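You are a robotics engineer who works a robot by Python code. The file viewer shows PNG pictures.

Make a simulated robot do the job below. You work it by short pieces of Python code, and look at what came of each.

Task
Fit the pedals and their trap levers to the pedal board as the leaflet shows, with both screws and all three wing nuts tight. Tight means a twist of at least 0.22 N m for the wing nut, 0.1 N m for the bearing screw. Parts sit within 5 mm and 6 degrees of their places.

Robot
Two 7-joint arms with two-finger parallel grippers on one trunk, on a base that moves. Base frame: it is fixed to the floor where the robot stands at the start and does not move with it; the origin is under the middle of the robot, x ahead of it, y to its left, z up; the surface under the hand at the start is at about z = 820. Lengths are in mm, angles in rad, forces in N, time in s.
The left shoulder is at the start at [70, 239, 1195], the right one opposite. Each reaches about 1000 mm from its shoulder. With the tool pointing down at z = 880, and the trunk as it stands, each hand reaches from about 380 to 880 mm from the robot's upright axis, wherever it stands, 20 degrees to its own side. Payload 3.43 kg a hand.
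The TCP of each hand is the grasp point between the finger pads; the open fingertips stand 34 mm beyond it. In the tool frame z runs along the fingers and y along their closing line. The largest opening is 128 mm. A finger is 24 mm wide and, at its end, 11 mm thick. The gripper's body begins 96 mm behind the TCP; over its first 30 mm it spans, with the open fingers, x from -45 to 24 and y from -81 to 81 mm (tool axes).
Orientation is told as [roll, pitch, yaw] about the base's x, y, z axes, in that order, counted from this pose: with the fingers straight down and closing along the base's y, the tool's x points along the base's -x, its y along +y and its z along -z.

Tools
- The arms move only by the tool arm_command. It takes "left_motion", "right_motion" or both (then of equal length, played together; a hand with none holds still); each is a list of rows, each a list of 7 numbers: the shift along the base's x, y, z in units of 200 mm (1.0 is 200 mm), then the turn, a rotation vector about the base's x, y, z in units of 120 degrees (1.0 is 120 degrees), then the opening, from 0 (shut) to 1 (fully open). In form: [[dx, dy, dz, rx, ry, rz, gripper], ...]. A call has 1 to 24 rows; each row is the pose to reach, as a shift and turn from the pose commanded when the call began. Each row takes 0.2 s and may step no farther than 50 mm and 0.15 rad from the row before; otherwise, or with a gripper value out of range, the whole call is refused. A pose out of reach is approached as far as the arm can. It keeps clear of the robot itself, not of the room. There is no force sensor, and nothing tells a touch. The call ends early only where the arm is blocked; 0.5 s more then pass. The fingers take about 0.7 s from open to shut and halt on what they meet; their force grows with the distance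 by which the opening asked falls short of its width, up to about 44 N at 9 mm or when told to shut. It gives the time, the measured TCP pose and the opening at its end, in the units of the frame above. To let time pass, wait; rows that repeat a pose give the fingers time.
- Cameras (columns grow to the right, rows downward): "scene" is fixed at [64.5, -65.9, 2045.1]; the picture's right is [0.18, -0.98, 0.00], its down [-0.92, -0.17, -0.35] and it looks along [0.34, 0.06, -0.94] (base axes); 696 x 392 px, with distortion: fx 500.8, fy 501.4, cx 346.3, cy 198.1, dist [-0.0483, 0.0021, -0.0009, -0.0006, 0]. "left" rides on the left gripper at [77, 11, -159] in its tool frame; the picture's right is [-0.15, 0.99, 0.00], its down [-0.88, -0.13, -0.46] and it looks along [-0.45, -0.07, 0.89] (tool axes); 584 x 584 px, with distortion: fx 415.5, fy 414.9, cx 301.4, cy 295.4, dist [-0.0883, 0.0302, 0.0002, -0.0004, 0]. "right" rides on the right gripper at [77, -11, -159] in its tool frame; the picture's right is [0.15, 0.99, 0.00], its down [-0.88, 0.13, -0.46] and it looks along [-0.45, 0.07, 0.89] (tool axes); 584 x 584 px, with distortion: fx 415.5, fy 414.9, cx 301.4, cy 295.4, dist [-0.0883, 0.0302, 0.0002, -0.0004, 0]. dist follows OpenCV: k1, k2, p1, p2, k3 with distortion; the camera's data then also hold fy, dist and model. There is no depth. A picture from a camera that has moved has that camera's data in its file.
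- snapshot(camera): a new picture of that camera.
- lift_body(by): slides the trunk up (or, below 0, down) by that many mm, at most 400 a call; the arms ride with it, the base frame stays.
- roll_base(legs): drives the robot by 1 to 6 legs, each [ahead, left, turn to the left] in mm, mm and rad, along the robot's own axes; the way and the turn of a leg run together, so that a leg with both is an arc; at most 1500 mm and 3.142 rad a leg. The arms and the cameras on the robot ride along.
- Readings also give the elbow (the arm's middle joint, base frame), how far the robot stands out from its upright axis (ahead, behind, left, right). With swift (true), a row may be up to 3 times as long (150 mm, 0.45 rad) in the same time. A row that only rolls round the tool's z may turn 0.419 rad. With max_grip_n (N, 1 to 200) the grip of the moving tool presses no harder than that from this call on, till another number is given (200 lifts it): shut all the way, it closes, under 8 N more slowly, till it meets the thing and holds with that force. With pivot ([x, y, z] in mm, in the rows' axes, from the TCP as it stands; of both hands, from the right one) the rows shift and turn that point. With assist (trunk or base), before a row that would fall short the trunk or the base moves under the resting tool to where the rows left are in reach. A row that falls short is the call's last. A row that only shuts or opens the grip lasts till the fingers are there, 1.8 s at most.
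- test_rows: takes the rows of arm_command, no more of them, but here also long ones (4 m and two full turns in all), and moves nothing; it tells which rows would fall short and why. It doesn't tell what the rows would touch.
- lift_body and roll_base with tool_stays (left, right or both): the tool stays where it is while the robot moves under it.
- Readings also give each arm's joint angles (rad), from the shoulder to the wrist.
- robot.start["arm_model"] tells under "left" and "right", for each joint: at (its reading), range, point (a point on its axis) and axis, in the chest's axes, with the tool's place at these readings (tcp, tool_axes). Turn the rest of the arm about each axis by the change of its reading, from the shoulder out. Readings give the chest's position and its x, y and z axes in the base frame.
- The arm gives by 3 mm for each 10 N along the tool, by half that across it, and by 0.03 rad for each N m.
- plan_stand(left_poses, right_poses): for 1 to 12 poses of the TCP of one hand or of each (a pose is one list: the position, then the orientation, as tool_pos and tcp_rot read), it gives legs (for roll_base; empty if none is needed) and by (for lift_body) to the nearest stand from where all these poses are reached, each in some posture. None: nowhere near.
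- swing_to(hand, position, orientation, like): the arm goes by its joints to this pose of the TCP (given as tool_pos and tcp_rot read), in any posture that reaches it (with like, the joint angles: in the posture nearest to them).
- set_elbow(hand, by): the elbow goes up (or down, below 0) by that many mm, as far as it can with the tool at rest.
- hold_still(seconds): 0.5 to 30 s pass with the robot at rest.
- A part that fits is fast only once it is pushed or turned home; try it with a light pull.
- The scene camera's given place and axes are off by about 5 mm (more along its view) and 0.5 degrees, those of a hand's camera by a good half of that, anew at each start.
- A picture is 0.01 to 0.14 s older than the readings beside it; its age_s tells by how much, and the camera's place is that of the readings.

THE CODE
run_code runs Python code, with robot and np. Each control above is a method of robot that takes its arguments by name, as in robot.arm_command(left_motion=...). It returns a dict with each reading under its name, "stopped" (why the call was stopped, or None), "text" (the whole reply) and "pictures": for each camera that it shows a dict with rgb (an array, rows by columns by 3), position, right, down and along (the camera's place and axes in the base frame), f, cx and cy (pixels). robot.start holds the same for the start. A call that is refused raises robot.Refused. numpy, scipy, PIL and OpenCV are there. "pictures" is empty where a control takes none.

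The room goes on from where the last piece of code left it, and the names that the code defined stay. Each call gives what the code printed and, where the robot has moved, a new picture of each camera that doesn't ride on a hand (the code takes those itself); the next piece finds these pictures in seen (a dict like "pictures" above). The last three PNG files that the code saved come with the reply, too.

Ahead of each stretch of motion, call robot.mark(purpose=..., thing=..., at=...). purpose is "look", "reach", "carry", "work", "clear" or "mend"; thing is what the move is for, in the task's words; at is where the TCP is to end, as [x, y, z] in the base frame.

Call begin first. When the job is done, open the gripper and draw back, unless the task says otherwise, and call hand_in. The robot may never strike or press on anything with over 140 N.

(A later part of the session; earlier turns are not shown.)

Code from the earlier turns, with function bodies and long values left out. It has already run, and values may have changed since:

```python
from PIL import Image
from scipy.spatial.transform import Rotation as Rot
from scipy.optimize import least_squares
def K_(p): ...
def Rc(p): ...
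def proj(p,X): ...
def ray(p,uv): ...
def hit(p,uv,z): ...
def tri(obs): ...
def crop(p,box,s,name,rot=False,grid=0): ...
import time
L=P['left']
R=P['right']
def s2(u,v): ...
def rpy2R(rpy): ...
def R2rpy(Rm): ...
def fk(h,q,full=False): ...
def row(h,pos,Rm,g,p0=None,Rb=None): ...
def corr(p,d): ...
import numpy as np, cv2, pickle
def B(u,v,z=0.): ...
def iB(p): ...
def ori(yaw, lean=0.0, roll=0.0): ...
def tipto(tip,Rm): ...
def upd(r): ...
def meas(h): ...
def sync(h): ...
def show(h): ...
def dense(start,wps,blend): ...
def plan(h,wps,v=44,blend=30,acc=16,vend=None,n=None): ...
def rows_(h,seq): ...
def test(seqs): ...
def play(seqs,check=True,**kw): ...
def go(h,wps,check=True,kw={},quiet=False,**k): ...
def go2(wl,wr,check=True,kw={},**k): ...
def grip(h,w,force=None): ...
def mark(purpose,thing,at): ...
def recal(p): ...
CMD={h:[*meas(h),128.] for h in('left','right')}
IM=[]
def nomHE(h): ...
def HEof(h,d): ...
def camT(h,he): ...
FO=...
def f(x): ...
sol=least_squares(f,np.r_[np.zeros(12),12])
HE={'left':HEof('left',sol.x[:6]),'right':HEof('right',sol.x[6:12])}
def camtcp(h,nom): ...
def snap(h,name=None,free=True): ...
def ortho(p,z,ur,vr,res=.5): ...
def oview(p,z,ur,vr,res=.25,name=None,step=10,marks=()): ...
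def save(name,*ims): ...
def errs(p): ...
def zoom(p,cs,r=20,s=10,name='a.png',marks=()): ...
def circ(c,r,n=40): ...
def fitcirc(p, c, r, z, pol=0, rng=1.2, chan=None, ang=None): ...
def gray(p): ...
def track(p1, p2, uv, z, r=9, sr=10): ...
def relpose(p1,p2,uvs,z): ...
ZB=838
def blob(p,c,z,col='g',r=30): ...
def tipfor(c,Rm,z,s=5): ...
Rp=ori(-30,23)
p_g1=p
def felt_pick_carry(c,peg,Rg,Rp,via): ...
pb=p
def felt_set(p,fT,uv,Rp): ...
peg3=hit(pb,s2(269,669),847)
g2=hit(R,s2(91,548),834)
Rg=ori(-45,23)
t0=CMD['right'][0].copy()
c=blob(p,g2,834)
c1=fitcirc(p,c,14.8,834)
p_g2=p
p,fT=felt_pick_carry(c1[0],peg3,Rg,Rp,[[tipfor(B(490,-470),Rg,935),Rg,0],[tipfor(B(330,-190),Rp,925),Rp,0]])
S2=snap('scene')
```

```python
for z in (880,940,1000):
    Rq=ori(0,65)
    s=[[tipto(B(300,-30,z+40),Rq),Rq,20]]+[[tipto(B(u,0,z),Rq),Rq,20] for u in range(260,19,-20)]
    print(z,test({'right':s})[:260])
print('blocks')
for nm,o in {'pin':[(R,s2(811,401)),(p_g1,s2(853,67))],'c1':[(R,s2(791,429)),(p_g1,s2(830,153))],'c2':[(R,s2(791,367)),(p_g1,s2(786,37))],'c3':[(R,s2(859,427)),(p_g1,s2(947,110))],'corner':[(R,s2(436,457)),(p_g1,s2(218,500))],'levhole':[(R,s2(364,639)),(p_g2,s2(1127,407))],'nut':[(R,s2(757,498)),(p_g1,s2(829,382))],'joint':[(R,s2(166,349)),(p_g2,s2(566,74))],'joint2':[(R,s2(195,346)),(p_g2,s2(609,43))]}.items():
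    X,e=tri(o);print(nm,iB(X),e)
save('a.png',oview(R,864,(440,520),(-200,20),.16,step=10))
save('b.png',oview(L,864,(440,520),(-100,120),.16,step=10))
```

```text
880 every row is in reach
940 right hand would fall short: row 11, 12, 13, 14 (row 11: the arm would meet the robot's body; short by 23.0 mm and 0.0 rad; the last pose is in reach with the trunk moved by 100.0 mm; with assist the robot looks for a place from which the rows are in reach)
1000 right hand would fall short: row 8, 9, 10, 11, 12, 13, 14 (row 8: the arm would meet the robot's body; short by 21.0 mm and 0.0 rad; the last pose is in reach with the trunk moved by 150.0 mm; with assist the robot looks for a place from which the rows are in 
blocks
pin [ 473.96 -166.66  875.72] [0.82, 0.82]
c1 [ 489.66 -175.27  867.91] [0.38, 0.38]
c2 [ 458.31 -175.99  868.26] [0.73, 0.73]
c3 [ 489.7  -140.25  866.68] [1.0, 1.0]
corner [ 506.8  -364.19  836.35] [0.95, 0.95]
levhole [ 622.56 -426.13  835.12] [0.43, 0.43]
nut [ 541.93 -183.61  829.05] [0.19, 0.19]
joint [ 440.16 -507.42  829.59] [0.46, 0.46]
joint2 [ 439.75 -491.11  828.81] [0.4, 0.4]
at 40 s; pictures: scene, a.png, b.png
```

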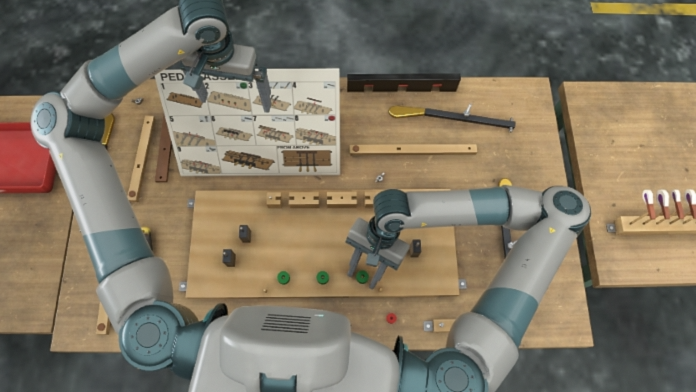

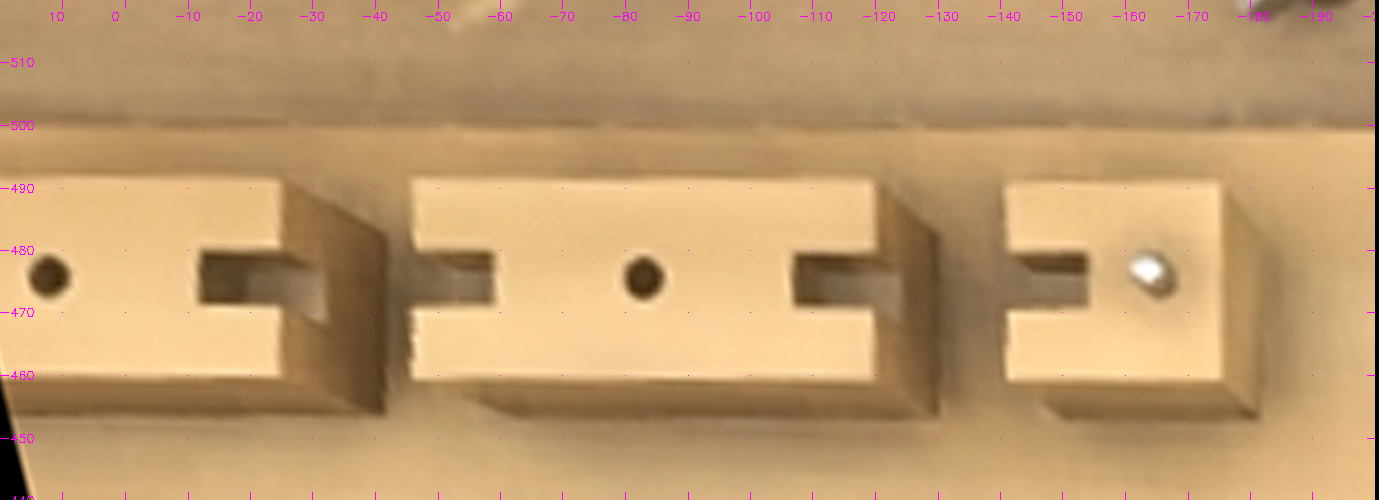

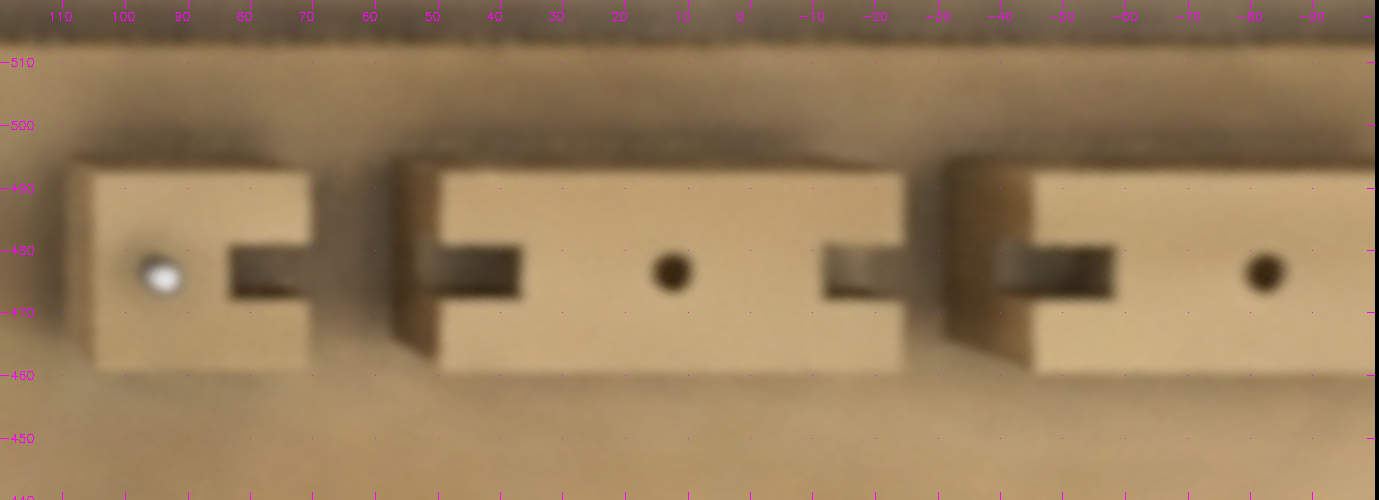

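```python
def tp(u,v,z,Rm): return tipto(B(u,v,z),Rm)
def W(u,v,z,yaw,lean,g=None):
    Rm=ori(yaw,lean);return [tp(u,v,z,Rm),Rm,g]
t0=CMD['right'][0].copy()
for ln in (10,15,20):
    s=plan('right',[[t0+[0,0,90],None,None],W(360,-470,960,-100,ln),W(390,-499,880,-180,ln),W(390,-499,826,-180,ln)]);print(ln,'pickA',test({'right':s})[:250])
    for v in (60,-130):
        s=plan('right',[[t0+[0,0,90],None,None],W(350,v,930,0,ln),W(290,v,890,0,ln),W(290,v,856,0,ln)]);print(ln,v,test({'right':s})[:250])
    s=plan('right',[[t0+[0,0,90],None,None],W(720,-365,900,-98,ln),W(720,-365,826,-98,ln)]);print(ln,'pickC',test({'right':s})[:250])
```

```text
10 pickA every row is in reach
10 60 every row is in reach
10 -130 every row is in reach
10 pickC every row is in reach
15 pickA every row is in reach
15 60 every row is in reach
15 -130 every row is in reach
15 pickC every row is in reach
20 pickA every row is in reach
20 60 every row is in reach
20 -130 every row is in reach
20 pickC every row is in reach
at 40 s; pictures: scene
```

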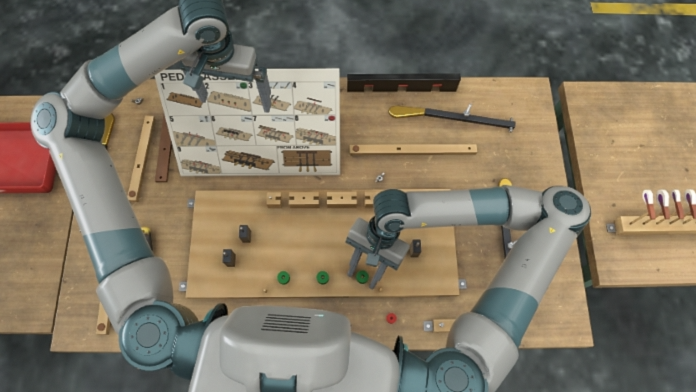

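```python
mark('reach','pedal',W(390,-499,826,-180,12)[0])
go('right',[[t0+[0,0,105],None,48],W(370,-495,965,-105,12,48)])
p=snap('right','a.png');errs(p);pA0=p
oview(p,832,(130,560),(-600,-250),.45,step=20,name='b.png');
```

```text
right tcp [ 456.5 -423.8  996.9] tipB [ 371.21 -494.7   963.63] err [ 1.2   0.56 -1.36] [-0.08  0.06  0.24] w 48.1 q [ 1.53  1.42 -1.4   2.1  -1.36  1.54 -0.81] elb [167.5, -655.9, 1189.6] t 43.8
read-cmd [ 1.28  0.33 -1.36] cam-cmd [-0.32 -0.25 -3.26] rot [-0.05  0.05  0.16]
at 44 s; pictures: scene, a.png, b.png
```

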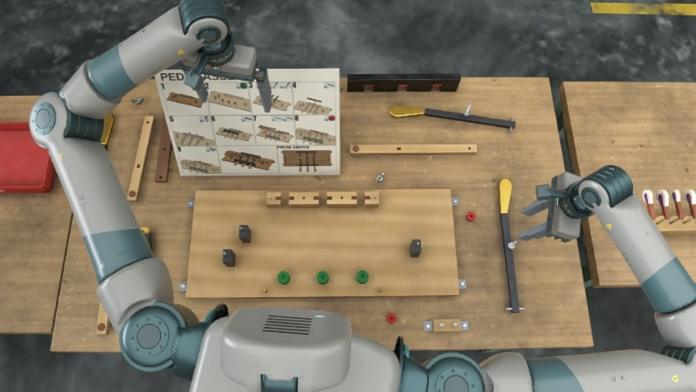

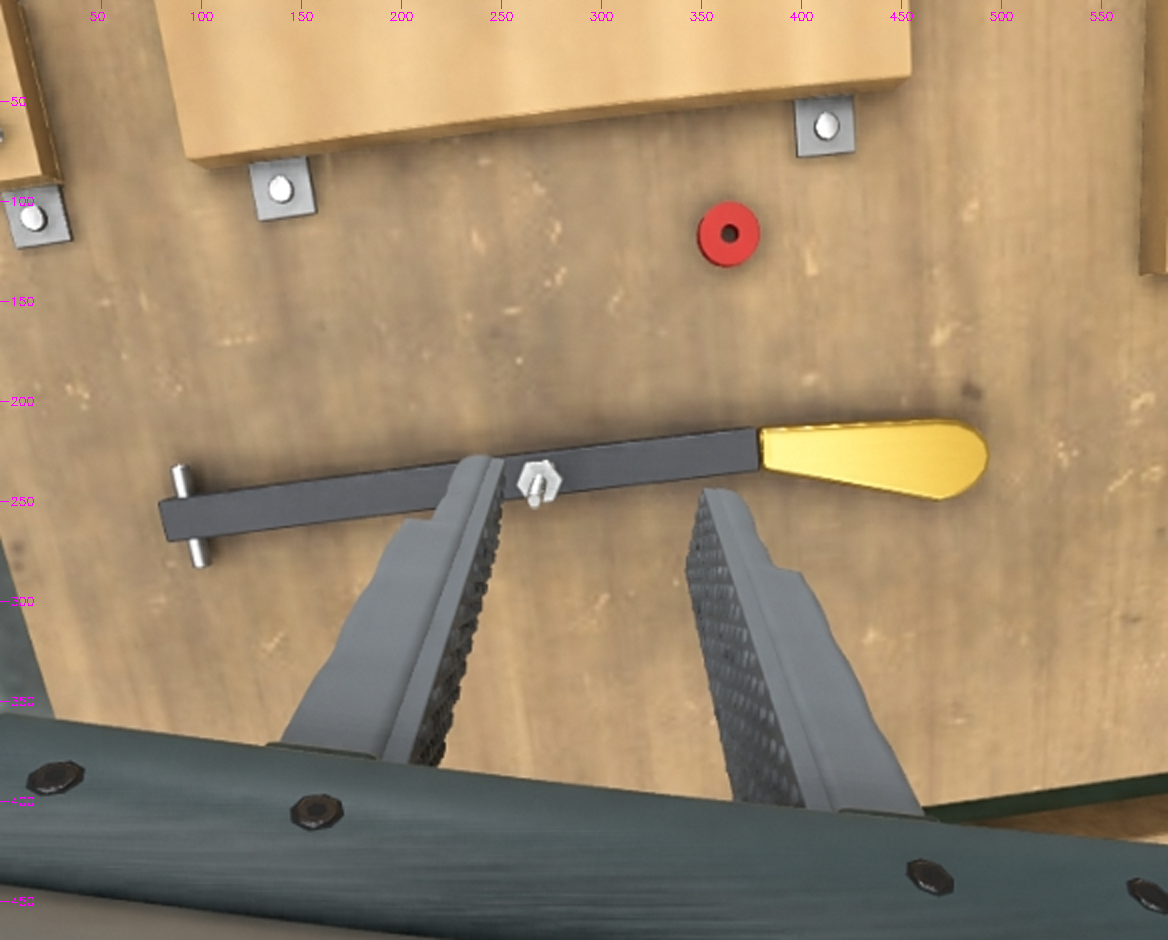

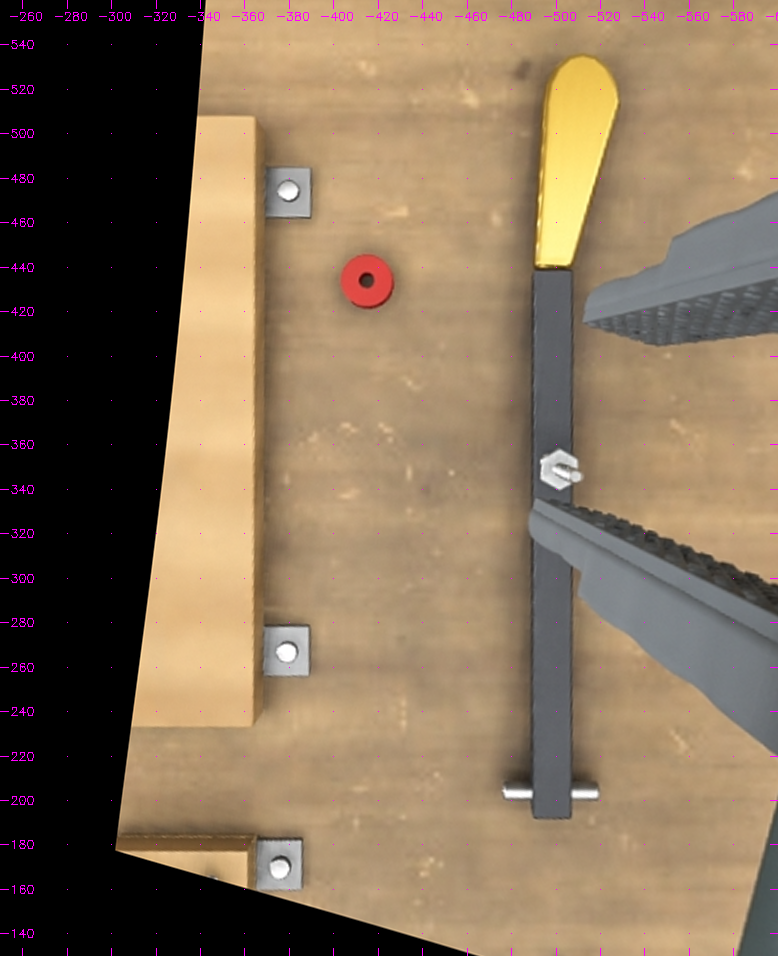

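```python
for nm,o in {'rodtip':[(R,s2(58,169)),(p,s2(534,501))],'collar':[(R,s2(113,169)),(p,s2(539,481))],'joint':[(R,s2(166,349)),(p_g2,s2(566,74)),(p,s2(759,469))],'joint2':[(R,s2(195,346)),(p_g2,s2(609,43)),(p,s2(756,429))],'red':[(R,s2(334,328)),(p,s2(729,233))],'corner':[(R,s2(436,457)),(p_g1,s2(218,500)),(p,s2(911,74))]}.items():
    X,e=tri(o);print(nm,iB(X),e)
save('a.png',oview(p,826,(180,240),(-530,-470),.11,step=10),oview(p,832,(320,380),(-530,-470),.11,step=10),oview(p,832,(410,470),(-530,-470),.11,step=10))
```

```text
rodtip [ 350.85 -499.19  897.18] [0.44, 0.44]
collar [ 350.77 -498.43  853.8 ] [0.48, 0.48]
joint [ 439.82 -507.41  829.19] [0.77, 0.25, 0.56]
joint2 [ 439.58 -491.06  828.62] [0.53, 0.31, 0.28]
red [ 435.51 -413.8   824.92] [0.24, 0.24]
corner [ 506.82 -364.68  835.01] [0.98, 1.05, 0.28]
at 44 s; pictures: a.png
```

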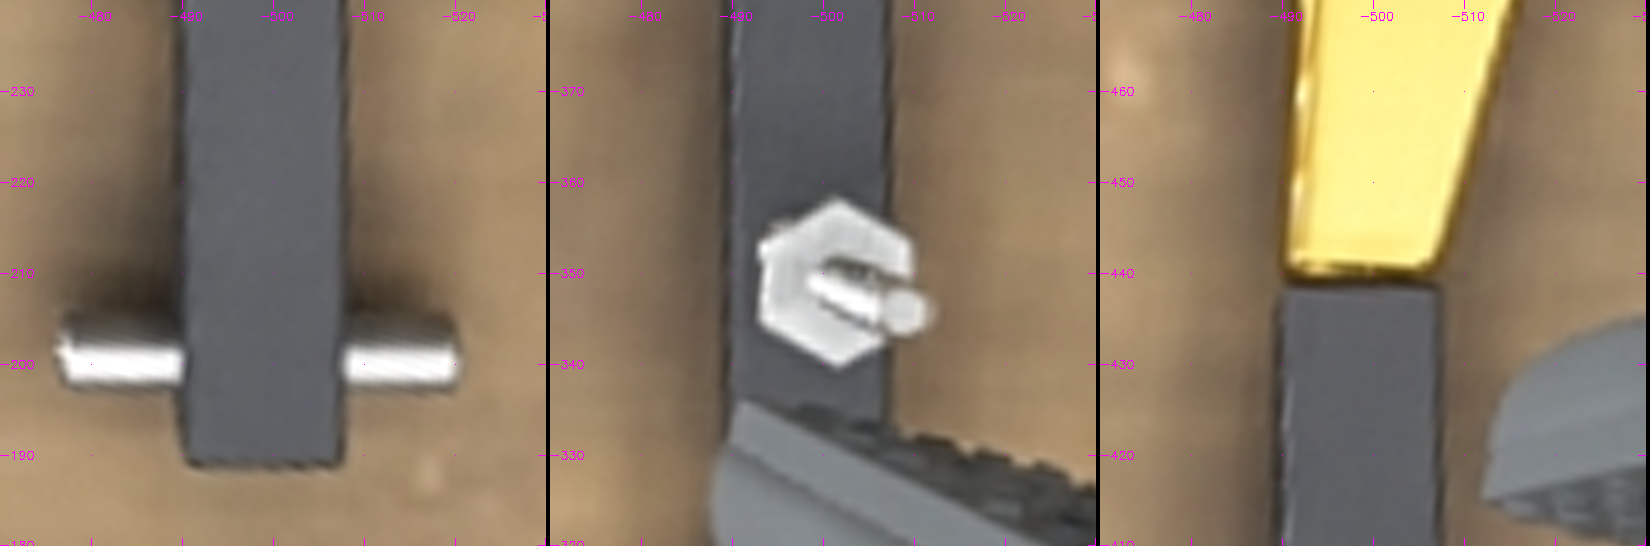

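```python
def feats(p,zt=819):
    if 'feat' in p: return p['feat']
    hsv=cv2.cvtColor(cv2.GaussianBlur(p['rgb'],(0,0),1),cv2.COLOR_RGB2HSV)
    m=((hsv[...,0]>8)&(hsv[...,0]<26)&(hsv[...,1]>45)&(hsv[...,1]<150)&(hsv[...,2]>60)).astype('u1');m[400:]=0
    g=cv2.GaussianBlur(gray(p),(0,0),1.2);gm=np.hypot(cv2.Sobel(g,5,1,0),cv2.Sobel(g,5,0,1))/8
    m[gm>9]=0;m=cv2.erode(m,np.ones((23,23),'u1'),borderValue=0)
    c=cv2.goodFeaturesToTrack(g,80,.04,12,mask=m,blockSize=7)
    out=[]
    if c is not None:
        for uv in c[:,0]:
            X=iB(hit(p,uv,zt))
            if 215<X[0]<525 and -385<X[1]<315: continue
            if X[0]<120 or X[0]>835 or X[1]<-670 or X[1]>590: continue
            out.append(uv.astype(float))
    p['feat']=out;p['mask']=m;return out
MATCH={}
def match_all(ids,zt=819):
    for i in ids:
        for j in ids:
            if j<=i or (i,j) in MATCH: continue
            a,b=IM[i],IM[j];feats(a);feats(b);M=[]
            for uv in a['feat']:
                u2=proj(b,hit(a,uv,zt))[0]
                if not(15<u2[0]<569 and 15<u2[1]<400) or (hit(a,uv,zt)-b['position'])@b['along']<50 or not b['mask'][int(u2[1]),int(u2[0])]: continue
                if np.linalg.norm(hit(b,u2,zt)-hit(a,uv,zt))>1: continue
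                u3,sc=track(a,b,uv,zt,r=8,sr=6)
                if sc>.8: M.append((uv,u3))
            MATCH[(i,j)]=M
def undist(p,uv):
    n=cv2.undistortPointsIter(np.array(uv,float).reshape(-1,1,2),K_(p),np.array(p['dist'],float),None,None,(3,50,1e-9)).reshape(-1,2);return np.c_[n,np.ones(len(n))]
def BA(ids,pts={},verbose=True):
    match_all(ids);prs=[(k,undist(IM[k[0]],[m[0] for m in M]),undist(IM[k[1]],[m[1] for m in M])) for k,M in MATCH.items() if len(M)>=2 and k[0] in ids and k[1] in ids]
    for i in ids:
        if 'tp0' not in IM[i]:
            q=IM[i];q['tp0']=(q['raw'][0]+q['raw'][2])/2 if 'raw' in q else q['tp'].copy();q['tR0']=q['tR'].copy()
    ix={i:k for k,i in enumerate(ids)};PT=[[(q['id'],undist(q,uv)[0]) for q,uv in o] for o in pts.values()]
    def cams(x):
        he={'left':HEof('left',x[:6]),'right':HEof('right',x[6:12])};D=x[16:].reshape(-1,6);RR=Rot.from_rotvec(D[:,3:]).as_matrix();C={}
        for i,k in ix.items():
            q=IM[i];tR=RR[k]@q['tR0'];t=q['tp0']+D[k,:3];c,M=he[q['h']];C[i]=(t+tR@c,M@tR.T,t,tR)
        return he,C,D
    def tri_(C,o):
        A=np.zeros((3,3));b=np.zeros(3);Ms=[]
        for i,n in o:
            d=n@C[i][1];d/=np.linalg.norm(d);M=np.eye(3)-np.outer(d,d);A+=M;b+=M@C[i][0];Ms.append((M,C[i][0]))
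        X=np.linalg.solve(A,b);return X,np.concatenate([M@(X-o_) for M,o_ in Ms])
    def f(x):
        he,C,D=cams(x);r=[]
        for (i,j),n1,n2 in prs:
            Y=[]
            for k,n in((i,n1),(j,n2)):
                d=n@C[k][1];Y.append((C[k][0]+d*((x[13]-C[k][0][2])/d[:,2])[:,None])[:,:2])
            e=(Y[0]-Y[1])/.3;e=e/(1+(e*e).sum(1)/4)[:,None]**.35;r.append(e.ravel()/max(1,len(e)/8)**.5)
        for o in PT: r.append(tri_(C,o)[1]/.3)
        for i,h in enumerate(('left','right')):
            d=x[6*i:6*i+6];P4=[[a*x[12],y,34] for y in(-64,64) for a in(-1,1)]
            r+=[((proj(camT(h,he[h]),P4)-FO[h])/.8).ravel(),d[:3]/[3,3,6],d[3:]/.005]
        r+=[[(x[12]-12)/.5,(x[13]-820)/5,x[14],x[15]],(D[:,:3]/.8).ravel(),(D[:,3:]/.0015).ravel()]
        return np.concatenate(r)
    x0=np.r_[XH,np.concatenate([IM[i].get('D',np.zeros(6)) for i in ids])]
    so=least_squares(f,x0,x_scale=np.r_[[1,1,1,.003,.003,.003]*2,1,1,1,1,[1,1,1,.003,.003,.003]*len(ids)],max_nfev=25);x=so.x;he,C,D=cams(x)
    XH[:]=x[:16];HE.update(he)
    for i,k in ix.items(): IM[i]['tp'],IM[i]['tR']=C[i][2],C[i][3];IM[i]['D']=D[k];recal(IM[i])
    if verbose:
        print('pairs',len(prs),'matches',sum(len(a[1]) for a in prs),'cost',so.cost,'zt',x[13]);print((x[:12]*np.array([1,1,1,57.3,57.3,57.3]*2)),HE['left'][0],HE['right'][0]);print('pose rms',D[:,:3].std(0),D[:,3:].std(0)*57.3)
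        for nm,o in zip(pts,PT): X,e=tri_(C,o);print(nm,iB(X),np.abs(e).max().round(2))
XH=np.r_[sol.x[:13],819,0,0]
print([(q['id'],q['h'][0],q['t']) for q in IM])
PTS={'rodtip':[(R,s2(58,169)),(p,s2(534,501))],'joint':[(R,s2(166,349)),(p_g2,s2(566,74)),(p,s2(759,469))],'red':[(R,s2(334,328)),(p,s2(729,233))],'corner':[(R,s2(436,457)),(p_g1,s2(218,500)),(p,s2(911,74))],
'c1':[(R,s2(791,429)),(p_g1,s2(830,153))],'c2':[(R,s2(791,367)),(p_g1,s2(786,37))],'levhole':[(R,s2(364,639)),(p_g2,s2(1127,407))],'nut':[(R,s2(757,498)),(p_g1,s2(829,382)),(L,s2(50,424))],'hole1':[(L,s2(250,179)),(R,s2(1145,391))],'hole2':[(L,s2(85,252)),(R,s2(968,394))],
'g3':[(R,s2(814,758)),(IM[2],s2(604,487))],'g1':[(R,s2(614,529)),(p_g1,s2(594,528))],'g2':[(R,s2(91,548)),(p_g2,s2(592,537))],'clamp':[(R,s2(412,401)),(p_g1,s2(157,429)),(p,s2(827,125))]}
ids=[];last=None
for q in IM:
    if q['id'] in (3,4): continue
    if last is None or np.linalg.norm(q['tp']-last)>10: ids.append(q['id']);last=q['tp']
t_=time.time();BA(ids,PTS);print(ids,time.time()-t_)
```

```text
[(0, 'l', 0), (1, 'r', 0), (2, 'r', 4.6), (3, 'l', 4.6), (4, 'r', 4.6), (5, 'r', 7.6), (6, 'r', 11.3), (7, 'r', 12.3), (8, 'r', 13.3), (9, 'r', 13.8), (10, 'r', 17.7), (11, 'r', 20.6), (12, 'r', 23.7), (13, 'r', 23.7), (14, 'r', 24.6), (15, 'r', 25.4), (16, 'r', 30.7), (17, 'r', 33.7), (18, 'r', 38.0), (19, 'r', 39.0), (20, 'r', 39.5), (21, 'r', 43.8)]
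pairs 48 matches 1263 cost 230.9779411146447 zt 816.0345408437894
[ 3.31 -1.44  9.13 -0.35  0.05 -0.06  0.16  0.21 -0.82 -0.05 -0.22 -0.07] [  73.66   13.85 -150.22] [  77.21  -10.87 -159.83]
pose rms [0.35 0.56 0.45] [0.03 0.02 0.04]
rodtip [ 350.58 -499.05  896.24] 0.18
joint [ 439.82 -507.05  828.26] 0.36
red [ 435.52 -413.29  823.64] 0.19
corner [ 507.41 -364.19  833.51] 0.47
c1 [ 489.74 -173.61  864.88] 0.62
c2 [ 458.05 -174.46  865.44] 0.39
levhole [ 622.76 -425.24  833.98] 0.25
nut [ 542.61 -181.82  825.41] 0.11
hole1 [474.44  12.48 866.18] 0.08
hole2 [473.98 -82.29 865.72] 0.05
g3 [ 731.76 -134.37  831.14] 0.22
g1 [ 556.71 -266.12  830.71] 0.09
g2 [ 554.15 -584.27  831.66] 0.16
clamp [ 478.12 -376.65  821.21] 0.17
[0, 1, 2, 5, 6, 7, 8, 10, 11, 12, 14, 16, 17, 18, 19, 21] 4.469273090362549
at 44 s; pictures: none, as the robot has not moved
```

```python
ZT=816.;ZB=834.
for q in IM:
    if q['id'] not in ids: recal(q)
def edge(p,z,a,b,half=3,n=24,pol=0,chan=None,ret=False):
    # straight edge near the segment a-b (board u,v) at height z; returns the two refined ends
    a=np.array(a[:2],float);b=np.array(b[:2],float);d=(b-a)/np.linalg.norm(b-a);nr=np.array([-d[1],d[0]])
    s=np.linspace(0,1,n);t=np.linspace(-half,half,41);G=a+s[:,None,None]*(b-a)+t[None,:,None]*nr
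    X=np.array([B(u,v,z) for u,v in G.reshape(-1,2)]);uv=proj(p,X).reshape(n,41,2).astype('f4')
    img=p['rgb'].astype('f4');img=img if chan is None else chan(img)
    sm=cv2.remap(img,uv[...,0],uv[...,1],cv2.INTER_CUBIC).reshape(n,41,-1);g=sm[:,4:]-sm[:,:-4]
    g=np.linalg.norm(g,axis=2) if pol==0 else pol*g.sum(2)
    k=g.argmax(1);o=t[2:-2][k]
    so=least_squares(lambda x:x[0]*(1-s)+x[1]*s-o,[np.median(o)]*2,loss='cauchy',f_scale=.15)
    return a+so.x[0]*nr,b+so.x[1]*nr
p=pA0
print(edge(p,828,(215,-507.5),(300,-507.5),2),edge(p,828,(370,-507.5),(435,-507.5),2),edge(p,816,(215,-490),(435,-490),2.5))
print('end',edge(p,828,(190,-493),(190,-505)),'joint',edge(p,828,(439,-493),(439,-505),2,pol=1),edge(p,828,(439,-493),(439,-505),2,pol=-1))
save('b.png',oview(p,822,(180,240),(-530,-470),.11,step=10),oview(p,828,(180,240),(-530,-470),.11,step=10),oview(p,828,(410,470),(-530,-470),.11,step=10))
go('right',[W(389,-499,935,-150,12,44),W(389,-499,870,-180,12,42)])
p=snap('right','a.png');errs(p)
```

```text
(array([ 215.  , -507.48]), array([ 300.  , -507.99])) (array([ 370.  , -508.04]), array([ 435.  , -508.22])) (array([ 215.  , -491.08]), array([ 435.  , -491.29]))
end (array([ 189.87, -493.  ]), array([ 189.86, -505.  ])) joint (array([ 440.81, -493.  ]), array([ 440.74, -505.  ])) (array([ 439.21, -493.  ]), array([ 439.44, -505.  ]))
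right tcp [ 468.3 -418.5  905.7] tipB [ 388.95 -498.41  872.41] err [0.01 0.51 2.44] [ 0.12  0.28 -0.08] w 41.8 q [ 1.32  1.41 -1.47  2.25 -1.82  1.32  0.68] elb [170.1, -653.9, 1171.7] t 46.8
read-cmd [0.1  0.5  2.44] cam-cmd [-0.18  1.42  2.22] rot [ 0.24  0.17 -0.1 ]
at 47 s; pictures: scene, b.png, a.png
```

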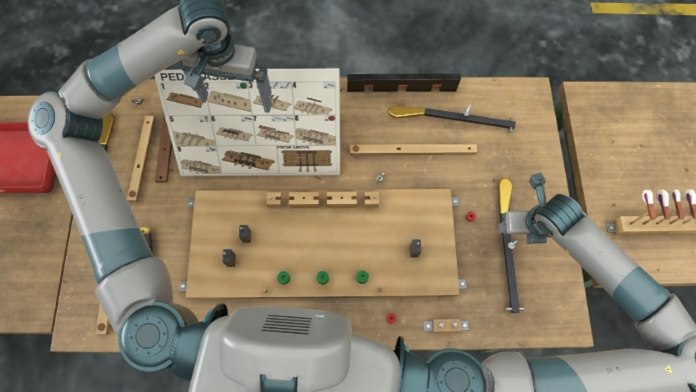

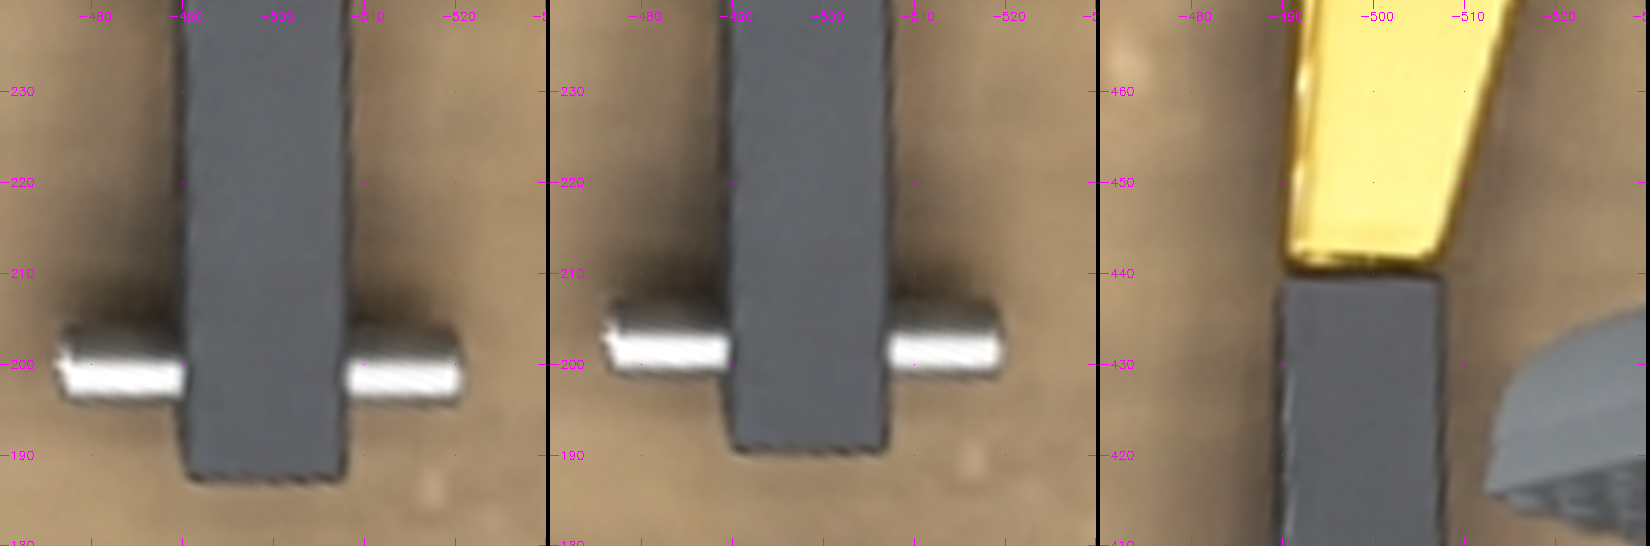

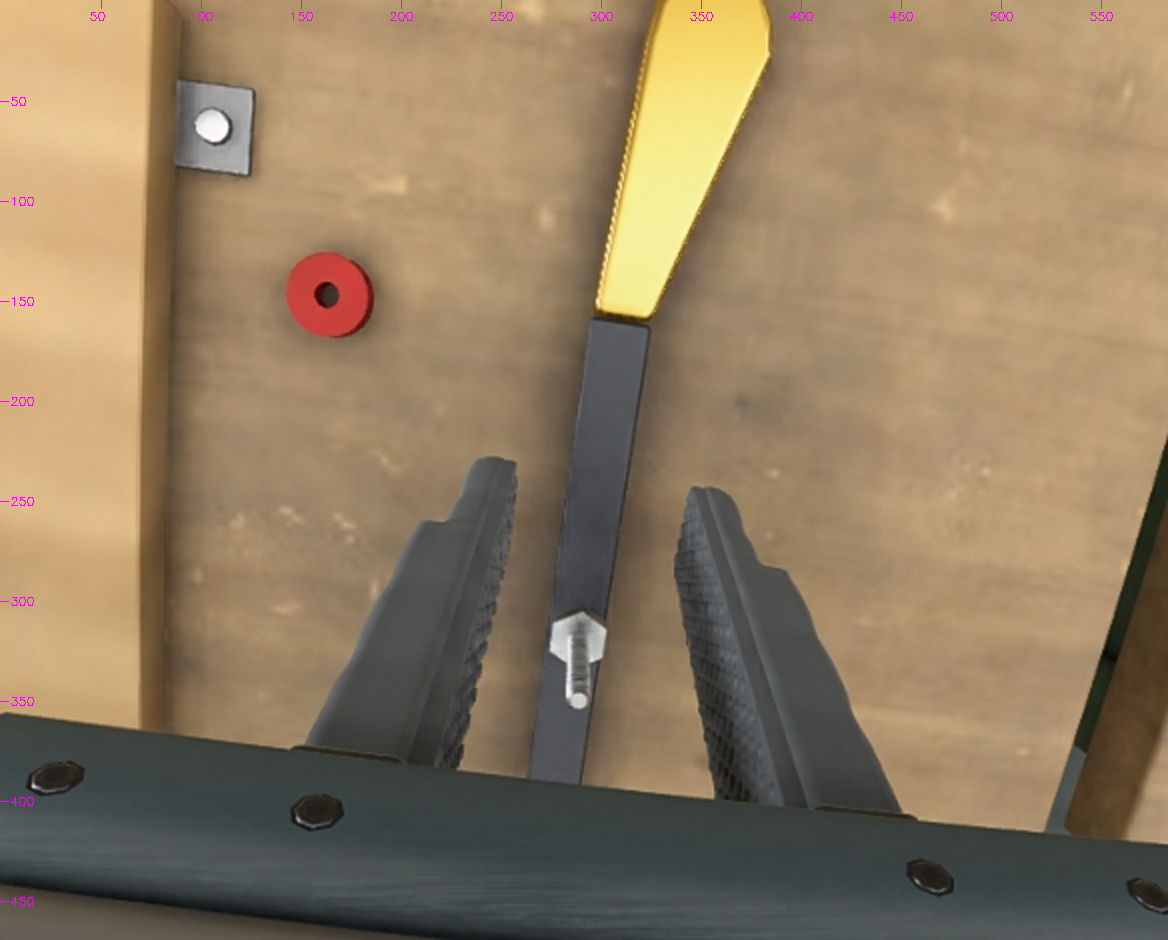

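```python
pA1=p
e1=edge(p,828,(365,-508),(435,-508),2.5);e2=edge(p,828,(365,-490),(435,-490),2.5);j=edge(p,828,(439,-493),(439,-505),2.5,pol=-1);print(e1,e2,j)
vc=(e1[0][1]+e2[0][1]+e1[1][1]+e2[1][1])/4;ug=j[0][0]+.6-60;print(vc,ug)
go('right',[W(ug,vc,819.5,-180,12,36)],v=25)
grip('right',0,200)
p=snap('right',free=False);errs(p);pA2=p
mark('carry','pedal',W(294,60,853,0,12)[0])
go('right',[[CMD['right'][0]+[0,0,45],None,0]],v=25)
p=snap('right');errs(p);pA3=p
save('a.png',cv2.resize(pA2['rgb'][:420,180:440],None,fx=2.5,fy=2.5),cv2.resize(pA3['rgb'][:420,180:440],None,fx=2.5,fy=2.5))
```

```text
(array([ 365.  , -507.84]), array([ 435.  , -507.03])) (array([ 365.  , -489.93]), array([ 435.  , -490.23])) (array([ 438.2, -493. ]), array([ 438.11, -505.  ]))
-498.75851830700515 378.7995213392164
right tcp [ 458.5 -421.9  854.9] tipB [ 378.72 -500.09  821.62] err [ 0.27 -1.22  2.14] [-0.15  0.17 -0.14] w 35.8 q [ 1.25  1.41 -1.55  2.24 -1.94  1.21  0.7 ] elb [163.7, -654.8, 1164.8] t 47.9
right tcp [ 459.  -422.   855.8] tipB [ 379.2  -500.28  822.52] err [ 0.77 -1.32  3.04] [-0.15  0.17 -0.14] w 17.6 q [ 1.25  1.41 -1.55  2.24 -1.94  1.21  0.71] elb [166.0, -657.1, 1161.5] t 48.9
read-cmd [ 0.51 -1.44  3.04] cam-cmd [-0.17 -0.7   2.47] rot [-0.05  0.14 -0.07]
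right tcp [ 457.9 -423.7  897.4] tipB [ 377.7  -501.64  864.1 ] err [-0.33 -3.02 -0.36] [-0.01  0.37 -0.1 ] w 17.7 q [ 1.31  1.43 -1.49  2.26 -1.84  1.3   0.68] elb [159.2, -659.8, 1173.0] t 50.0
read-cmd [-0.89 -2.91 -0.36] cam-cmd [-0.27 -3.03 -1.58] rot [ 0.08  0.34 -0.09]
at 50 s; pictures: scene, a.png
```

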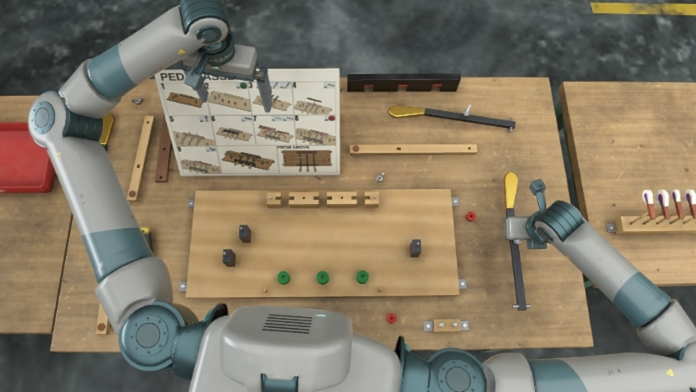

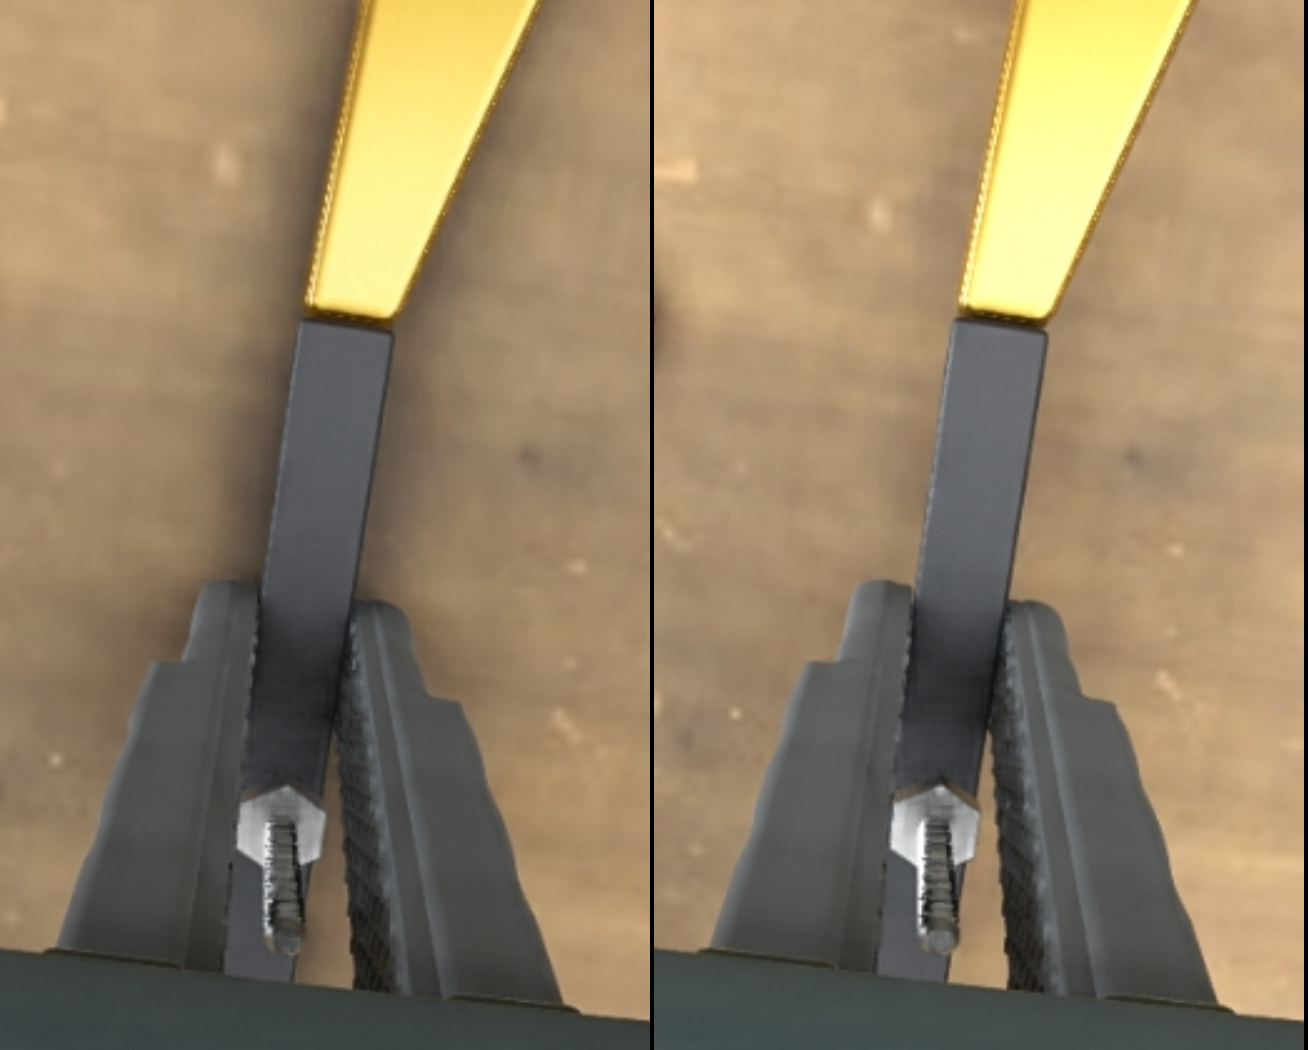

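```python
def ped_frame(p,zt,a,b,jpt):
    # a,b: points on the bar's centre line (u,v), a toward the pin; jpt: joint. returns pin centre and direction pin->toe (base frame)
    a=np.array(a,float);b=np.array(b,float);d=(b-a)/np.linalg.norm(b-a);n=np.array([-d[1],d[0]])
    e1=edge(p,zt,a+8.7*n,b+8.7*n,1.8);e2=edge(p,zt,a-8.7*n,b-8.7*n,1.8)
    A=(e1[0]+e2[0])/2;Bb=(e1[1]+e2[1])/2;d=(Bb-A)/np.linalg.norm(Bb-A)
    j=edge(p,zt,np.array(jpt)+6*n,np.array(jpt)-6*n,2.5,pol=-1);j2=edge(p,zt,np.array(jpt)-6*n,np.array(jpt)+6*n,2.5,pol=-1)
    print('widths',(e1[0]-e2[0])@n,(e1[1]-e2[1])@n,'dir',np.degrees(np.arctan2(d[1],d[0])),'j',j,j2)
    return A,d,j,j2
A_,d_,j,j2=ped_frame(pA2,828,(395,-499.5),(436,-499.5),(439,-499.5))
oview(pA2,828,(340,460),(-530,-470),.14,step=10,name='b.png')
print(iB(pA2['tp']+34*pA2['tR'][:,2]),iB(pA2['tR'][:,0]),np.degrees(np.arctan2(*iB(pA2['tR'][:,1])[[1,0]])))
wps=[W(385,-490,950,-170,12,0),W(400,-330,965,-95,12,0),W(385,-100,955,-25,12,0),W(330,55,930,0,12,0),W(294,60,905,0,12,0),W(294,60,878,0,12,0)]
s=plan('right',wps,v=40);print(len(s),test({'right':s}))
for q in s[::3]:
    t=q[0]+34*q[1][:,2];x=q[1][:,0].copy();x[2]=0;x/=np.linalg.norm(x);print(iB(t),iB(t+155*x)[:2],iB(t-190*x)[:2])
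```

```text
widths 17.089044033905395 17.009090586334878 dir -0.2139772656768595 j (array([ 439.59, -493.5 ]), array([ 439.62, -505.5 ])) (array([ 441.09, -505.5 ]), array([ 441.22, -493.5 ]))
[ 378.89 -499.87  822.24] [ 0.98 -0.    0.21] -90.06915236789337
31 right hand would fall short: row 15, 16 (row 15: joint 6, 7 at its end (1 is at the shoulder); short by 27.0 mm and 2.251 rad; another posture of the arm reaches the last pose; with assist the robot looks for a place from which the rows are in reach)
[ 379.62 -498.8   879.38] [ 534.54 -493.93] [ 189.71 -504.78]
[ 387.03 -472.68  951.59] [ 534.47 -424.88] [ 206.29 -531.27]
[ 391.65 -428.54  955.67] [ 513.19 -332.35] [ 242.67 -546.45]
[ 395.58 -384.95  959.75] [ 475.98 -252.43] [ 297.03 -547.39]
[ 399.05 -342.12  963.83] [ 428.22 -189.89] [ 363.3  -528.72]
[ 396.55 -281.42  962.92] [ 370.83 -128.57] [ 428.08 -468.78]
[ 391.87 -214.06  960.01] [314.49 -79.76] [ 486.72 -378.69]
[ 387.63 -147.47  957.09] [268.3  -48.56] [ 533.92 -268.72]
[373.03 -66.54 949.61] [227.02 -14.52] [ 552.01 -130.3 ]
[333.42  40.41 931.15] [178.55  46.89] [523.25  32.47]
[294.  60. 878.] [139.  60.] [484.  60.]
at 50 s; pictures: scene, b.png
```

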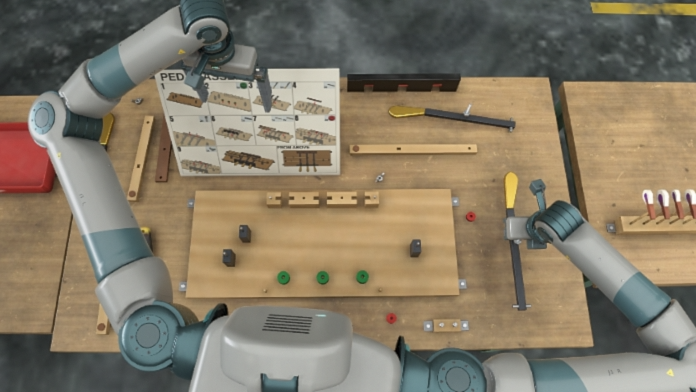

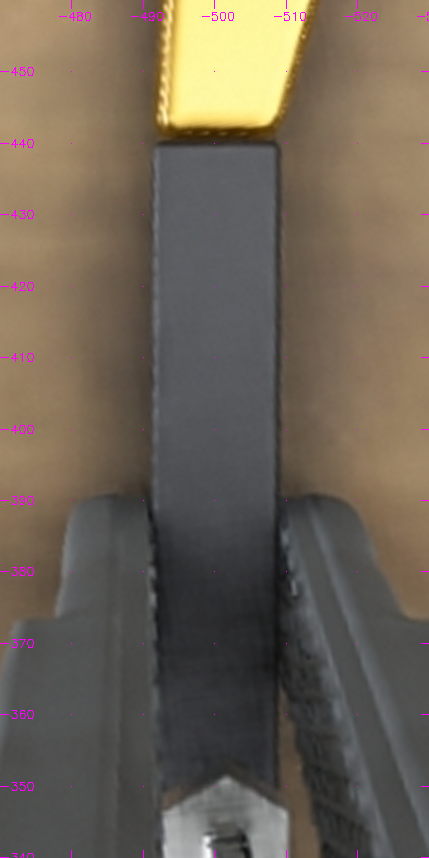

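```python
def rows_(h,seq):
    out=[];prev=np.zeros(3)
    for p,Rm,g in seq:
        rv=Rot.from_matrix(Rm@CMD[h][1].T).as_rotvec();n=np.linalg.norm(rv)
        if n>1e-6: rv=min([rv*(1+k*2*np.pi/n) for k in(-2,-1,0,1)],key=lambda a:np.linalg.norm(a-prev))
        prev=rv;out.append([float(a) for a in np.r_[(np.array(p)-CMD[h][0])/200,rv/(2*np.pi/3),g/128]])
    return out
def toT(p,X): return (np.array(X)-p['tp'])@p['tR']
def fromT(p,X): return p['tp']+np.array(X)@p['tR'].T
pinT=toT(pA2,B(440.2-240,-499.9,822));jT=toT(pA2,B(440.2,-500.2,828));print(pinT,jT)
print(test({'right':s}))
go('right',wps,v=40)
p=snap('right','a.png');errs(p);pA4=p;pl=snap('left','b.png');print(iB(fromT(p,pinT)),iB(fromT(p,jT)))
```

```text
[-174.92    0.25   -2.5 ] [61.19  0.26 40.96]
every row is in reach
right tcp [284.7 114.1 911.8] tipB [294.03  59.06 878.52] err [ 0.1  -1.    0.54] [ 0.09 -0.18 -0.22] w 17.7 q [ 1.41 -0.08 -1.57  2.1  -1.52  1.58 -1.15] elb [490.2, -172.6, 1118.2] t 58.1
read-cmd [-0.08 -1.    0.54] cam-cmd [-0.69 -0.88 -0.77] rot [ 0.04 -0.18 -0.21]
[472.53  59.02 877.78] [232.53  59.9  883.62]
at 58 s; pictures: scene, a.png, b.png
```

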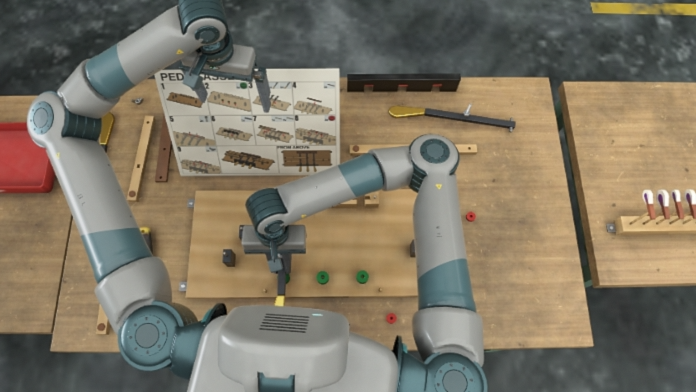

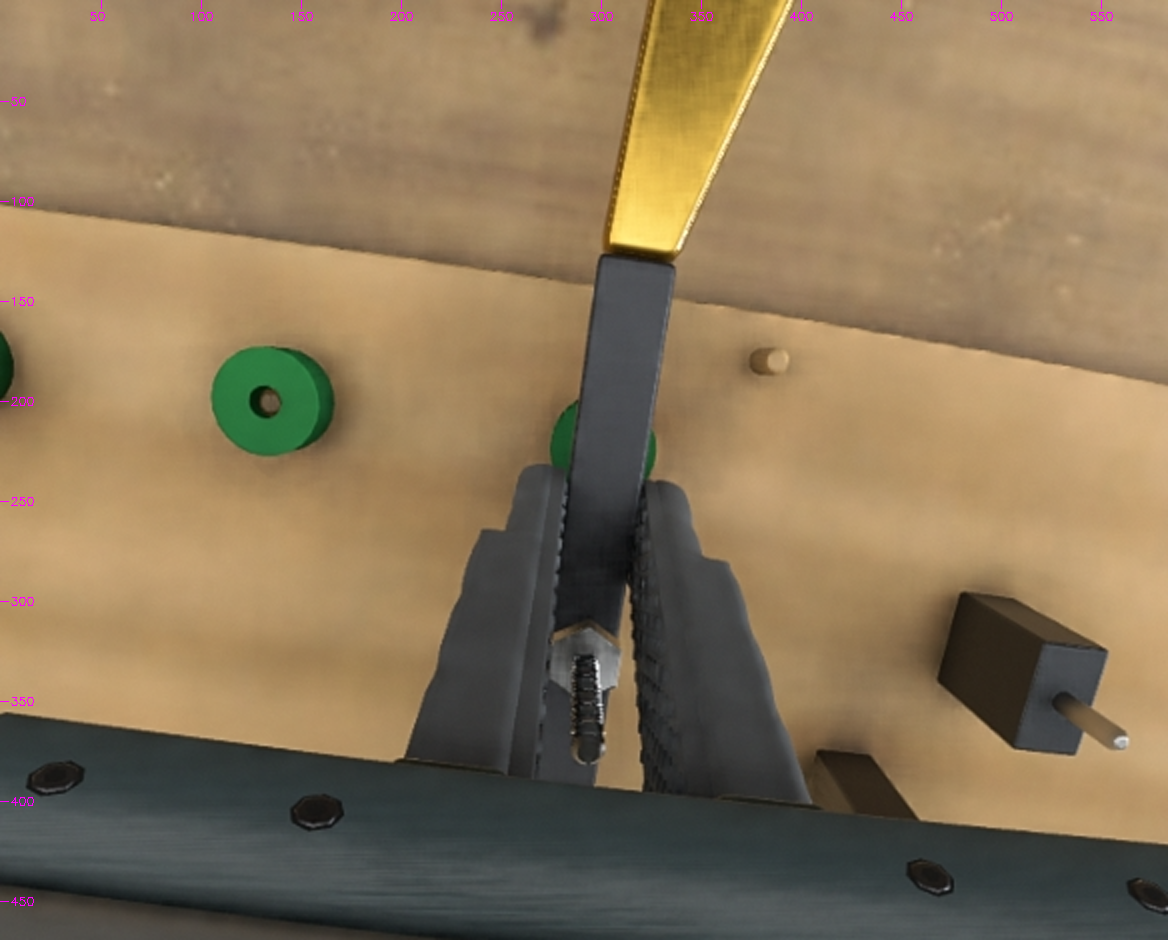

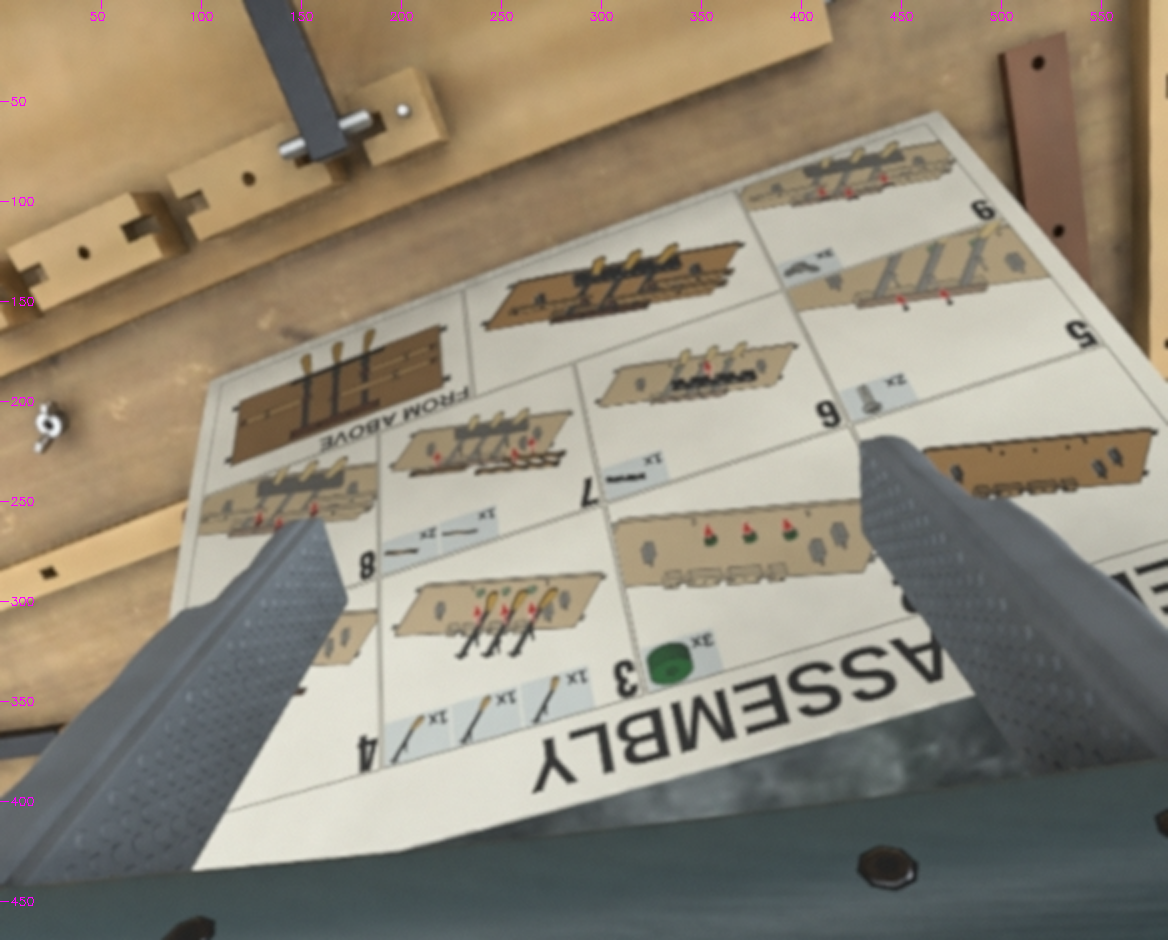

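```python
def reg(p,ref,z=None):
    # register picture p to the map (calibrated pictures) through table features
    z=ZT if z is None else z;X=[];U=[];feats(p)
    for q in ref:
        for uv in feats(q):
            Y=hit(q,uv,z);u2=proj(p,Y)[0]
            if not(15<u2[0]<569 and 15<u2[1]<400) or (Y-p['position'])@p['along']<50 or not p['mask'][int(u2[1]),int(u2[0])]: continue
            if np.linalg.norm(hit(p,u2,z)-Y)>1: continue
            u3,sc=track(q,p,uv,z,r=8,sr=7)
            if sc>.8: X.append(Y);U.append(u3)
    if len(X)<4: print('reg: too few',len(X));return p
    X=np.array(X);U=np.array(U)
    def mk(d):
        q=dict(p);q['tp']=p['tp']+d[:3];q['tR']=Rot.from_rotvec(d[3:]).as_matrix()@p['tR'];return recal(q)
    so=least_squares(lambda d:np.r_[((proj(mk(d),X)-U)/.5/max(1,len(X)/30)**.5).ravel(),d[:3]/.9,d[3:]/.0015],np.zeros(6),loss='soft_l1',x_scale=[1,1,1,.003,.003,.003])
    q=mk(so.x);print('reg',len(X),iB(so.x[:3]),iB(so.x[3:]*57.3),'med px',np.median(np.abs(proj(q,X)-U)).round(2));p.update(q);return p
REF=[IM[i] for i in ids]
reg(pA4,REF);reg(pl,[L,R,p_g1])
print(iB(fromT(pA4,pinT)),iB(fromT(pA4,jT)))
print('felt2',iB(fitcirc(pA4,B(278.5,-35),15,849,ang=(120,400))[0]),'edge',edge(pA4,834,(233,-90),(233,190),3))
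zp=fromT(pA4,pinT)[2]
save('a.png',oview(pl,865.5,(445,505),(20,110),.16,step=5),oview(pl,zp,(445,505),(20,110),.16,step=5),oview(pl,zp+6,(445,505),(20,110),.16,step=5))
save('b.png',oview(pA4,849,(220,310),(30,90),.12,step=5),oview(pA4,zp+6,(220,310),(30,90),.12,step=5))
```

```text
reg 182 [-0.94  0.08  0.26] [0.02 0.01 0.  ] med px 0.13
reg 57 [-1.04  0.11 -0.04] [0.05 0.02 0.03] med px 0.15
[471.58  59.12 878.01] [231.58  59.98 883.9 ]
felt2 [278.1  -34.64 849.  ] edge (array([233.85, -90.  ]), array([234.72, 190.  ]))
at 58 s; pictures: a.png, b.png
```

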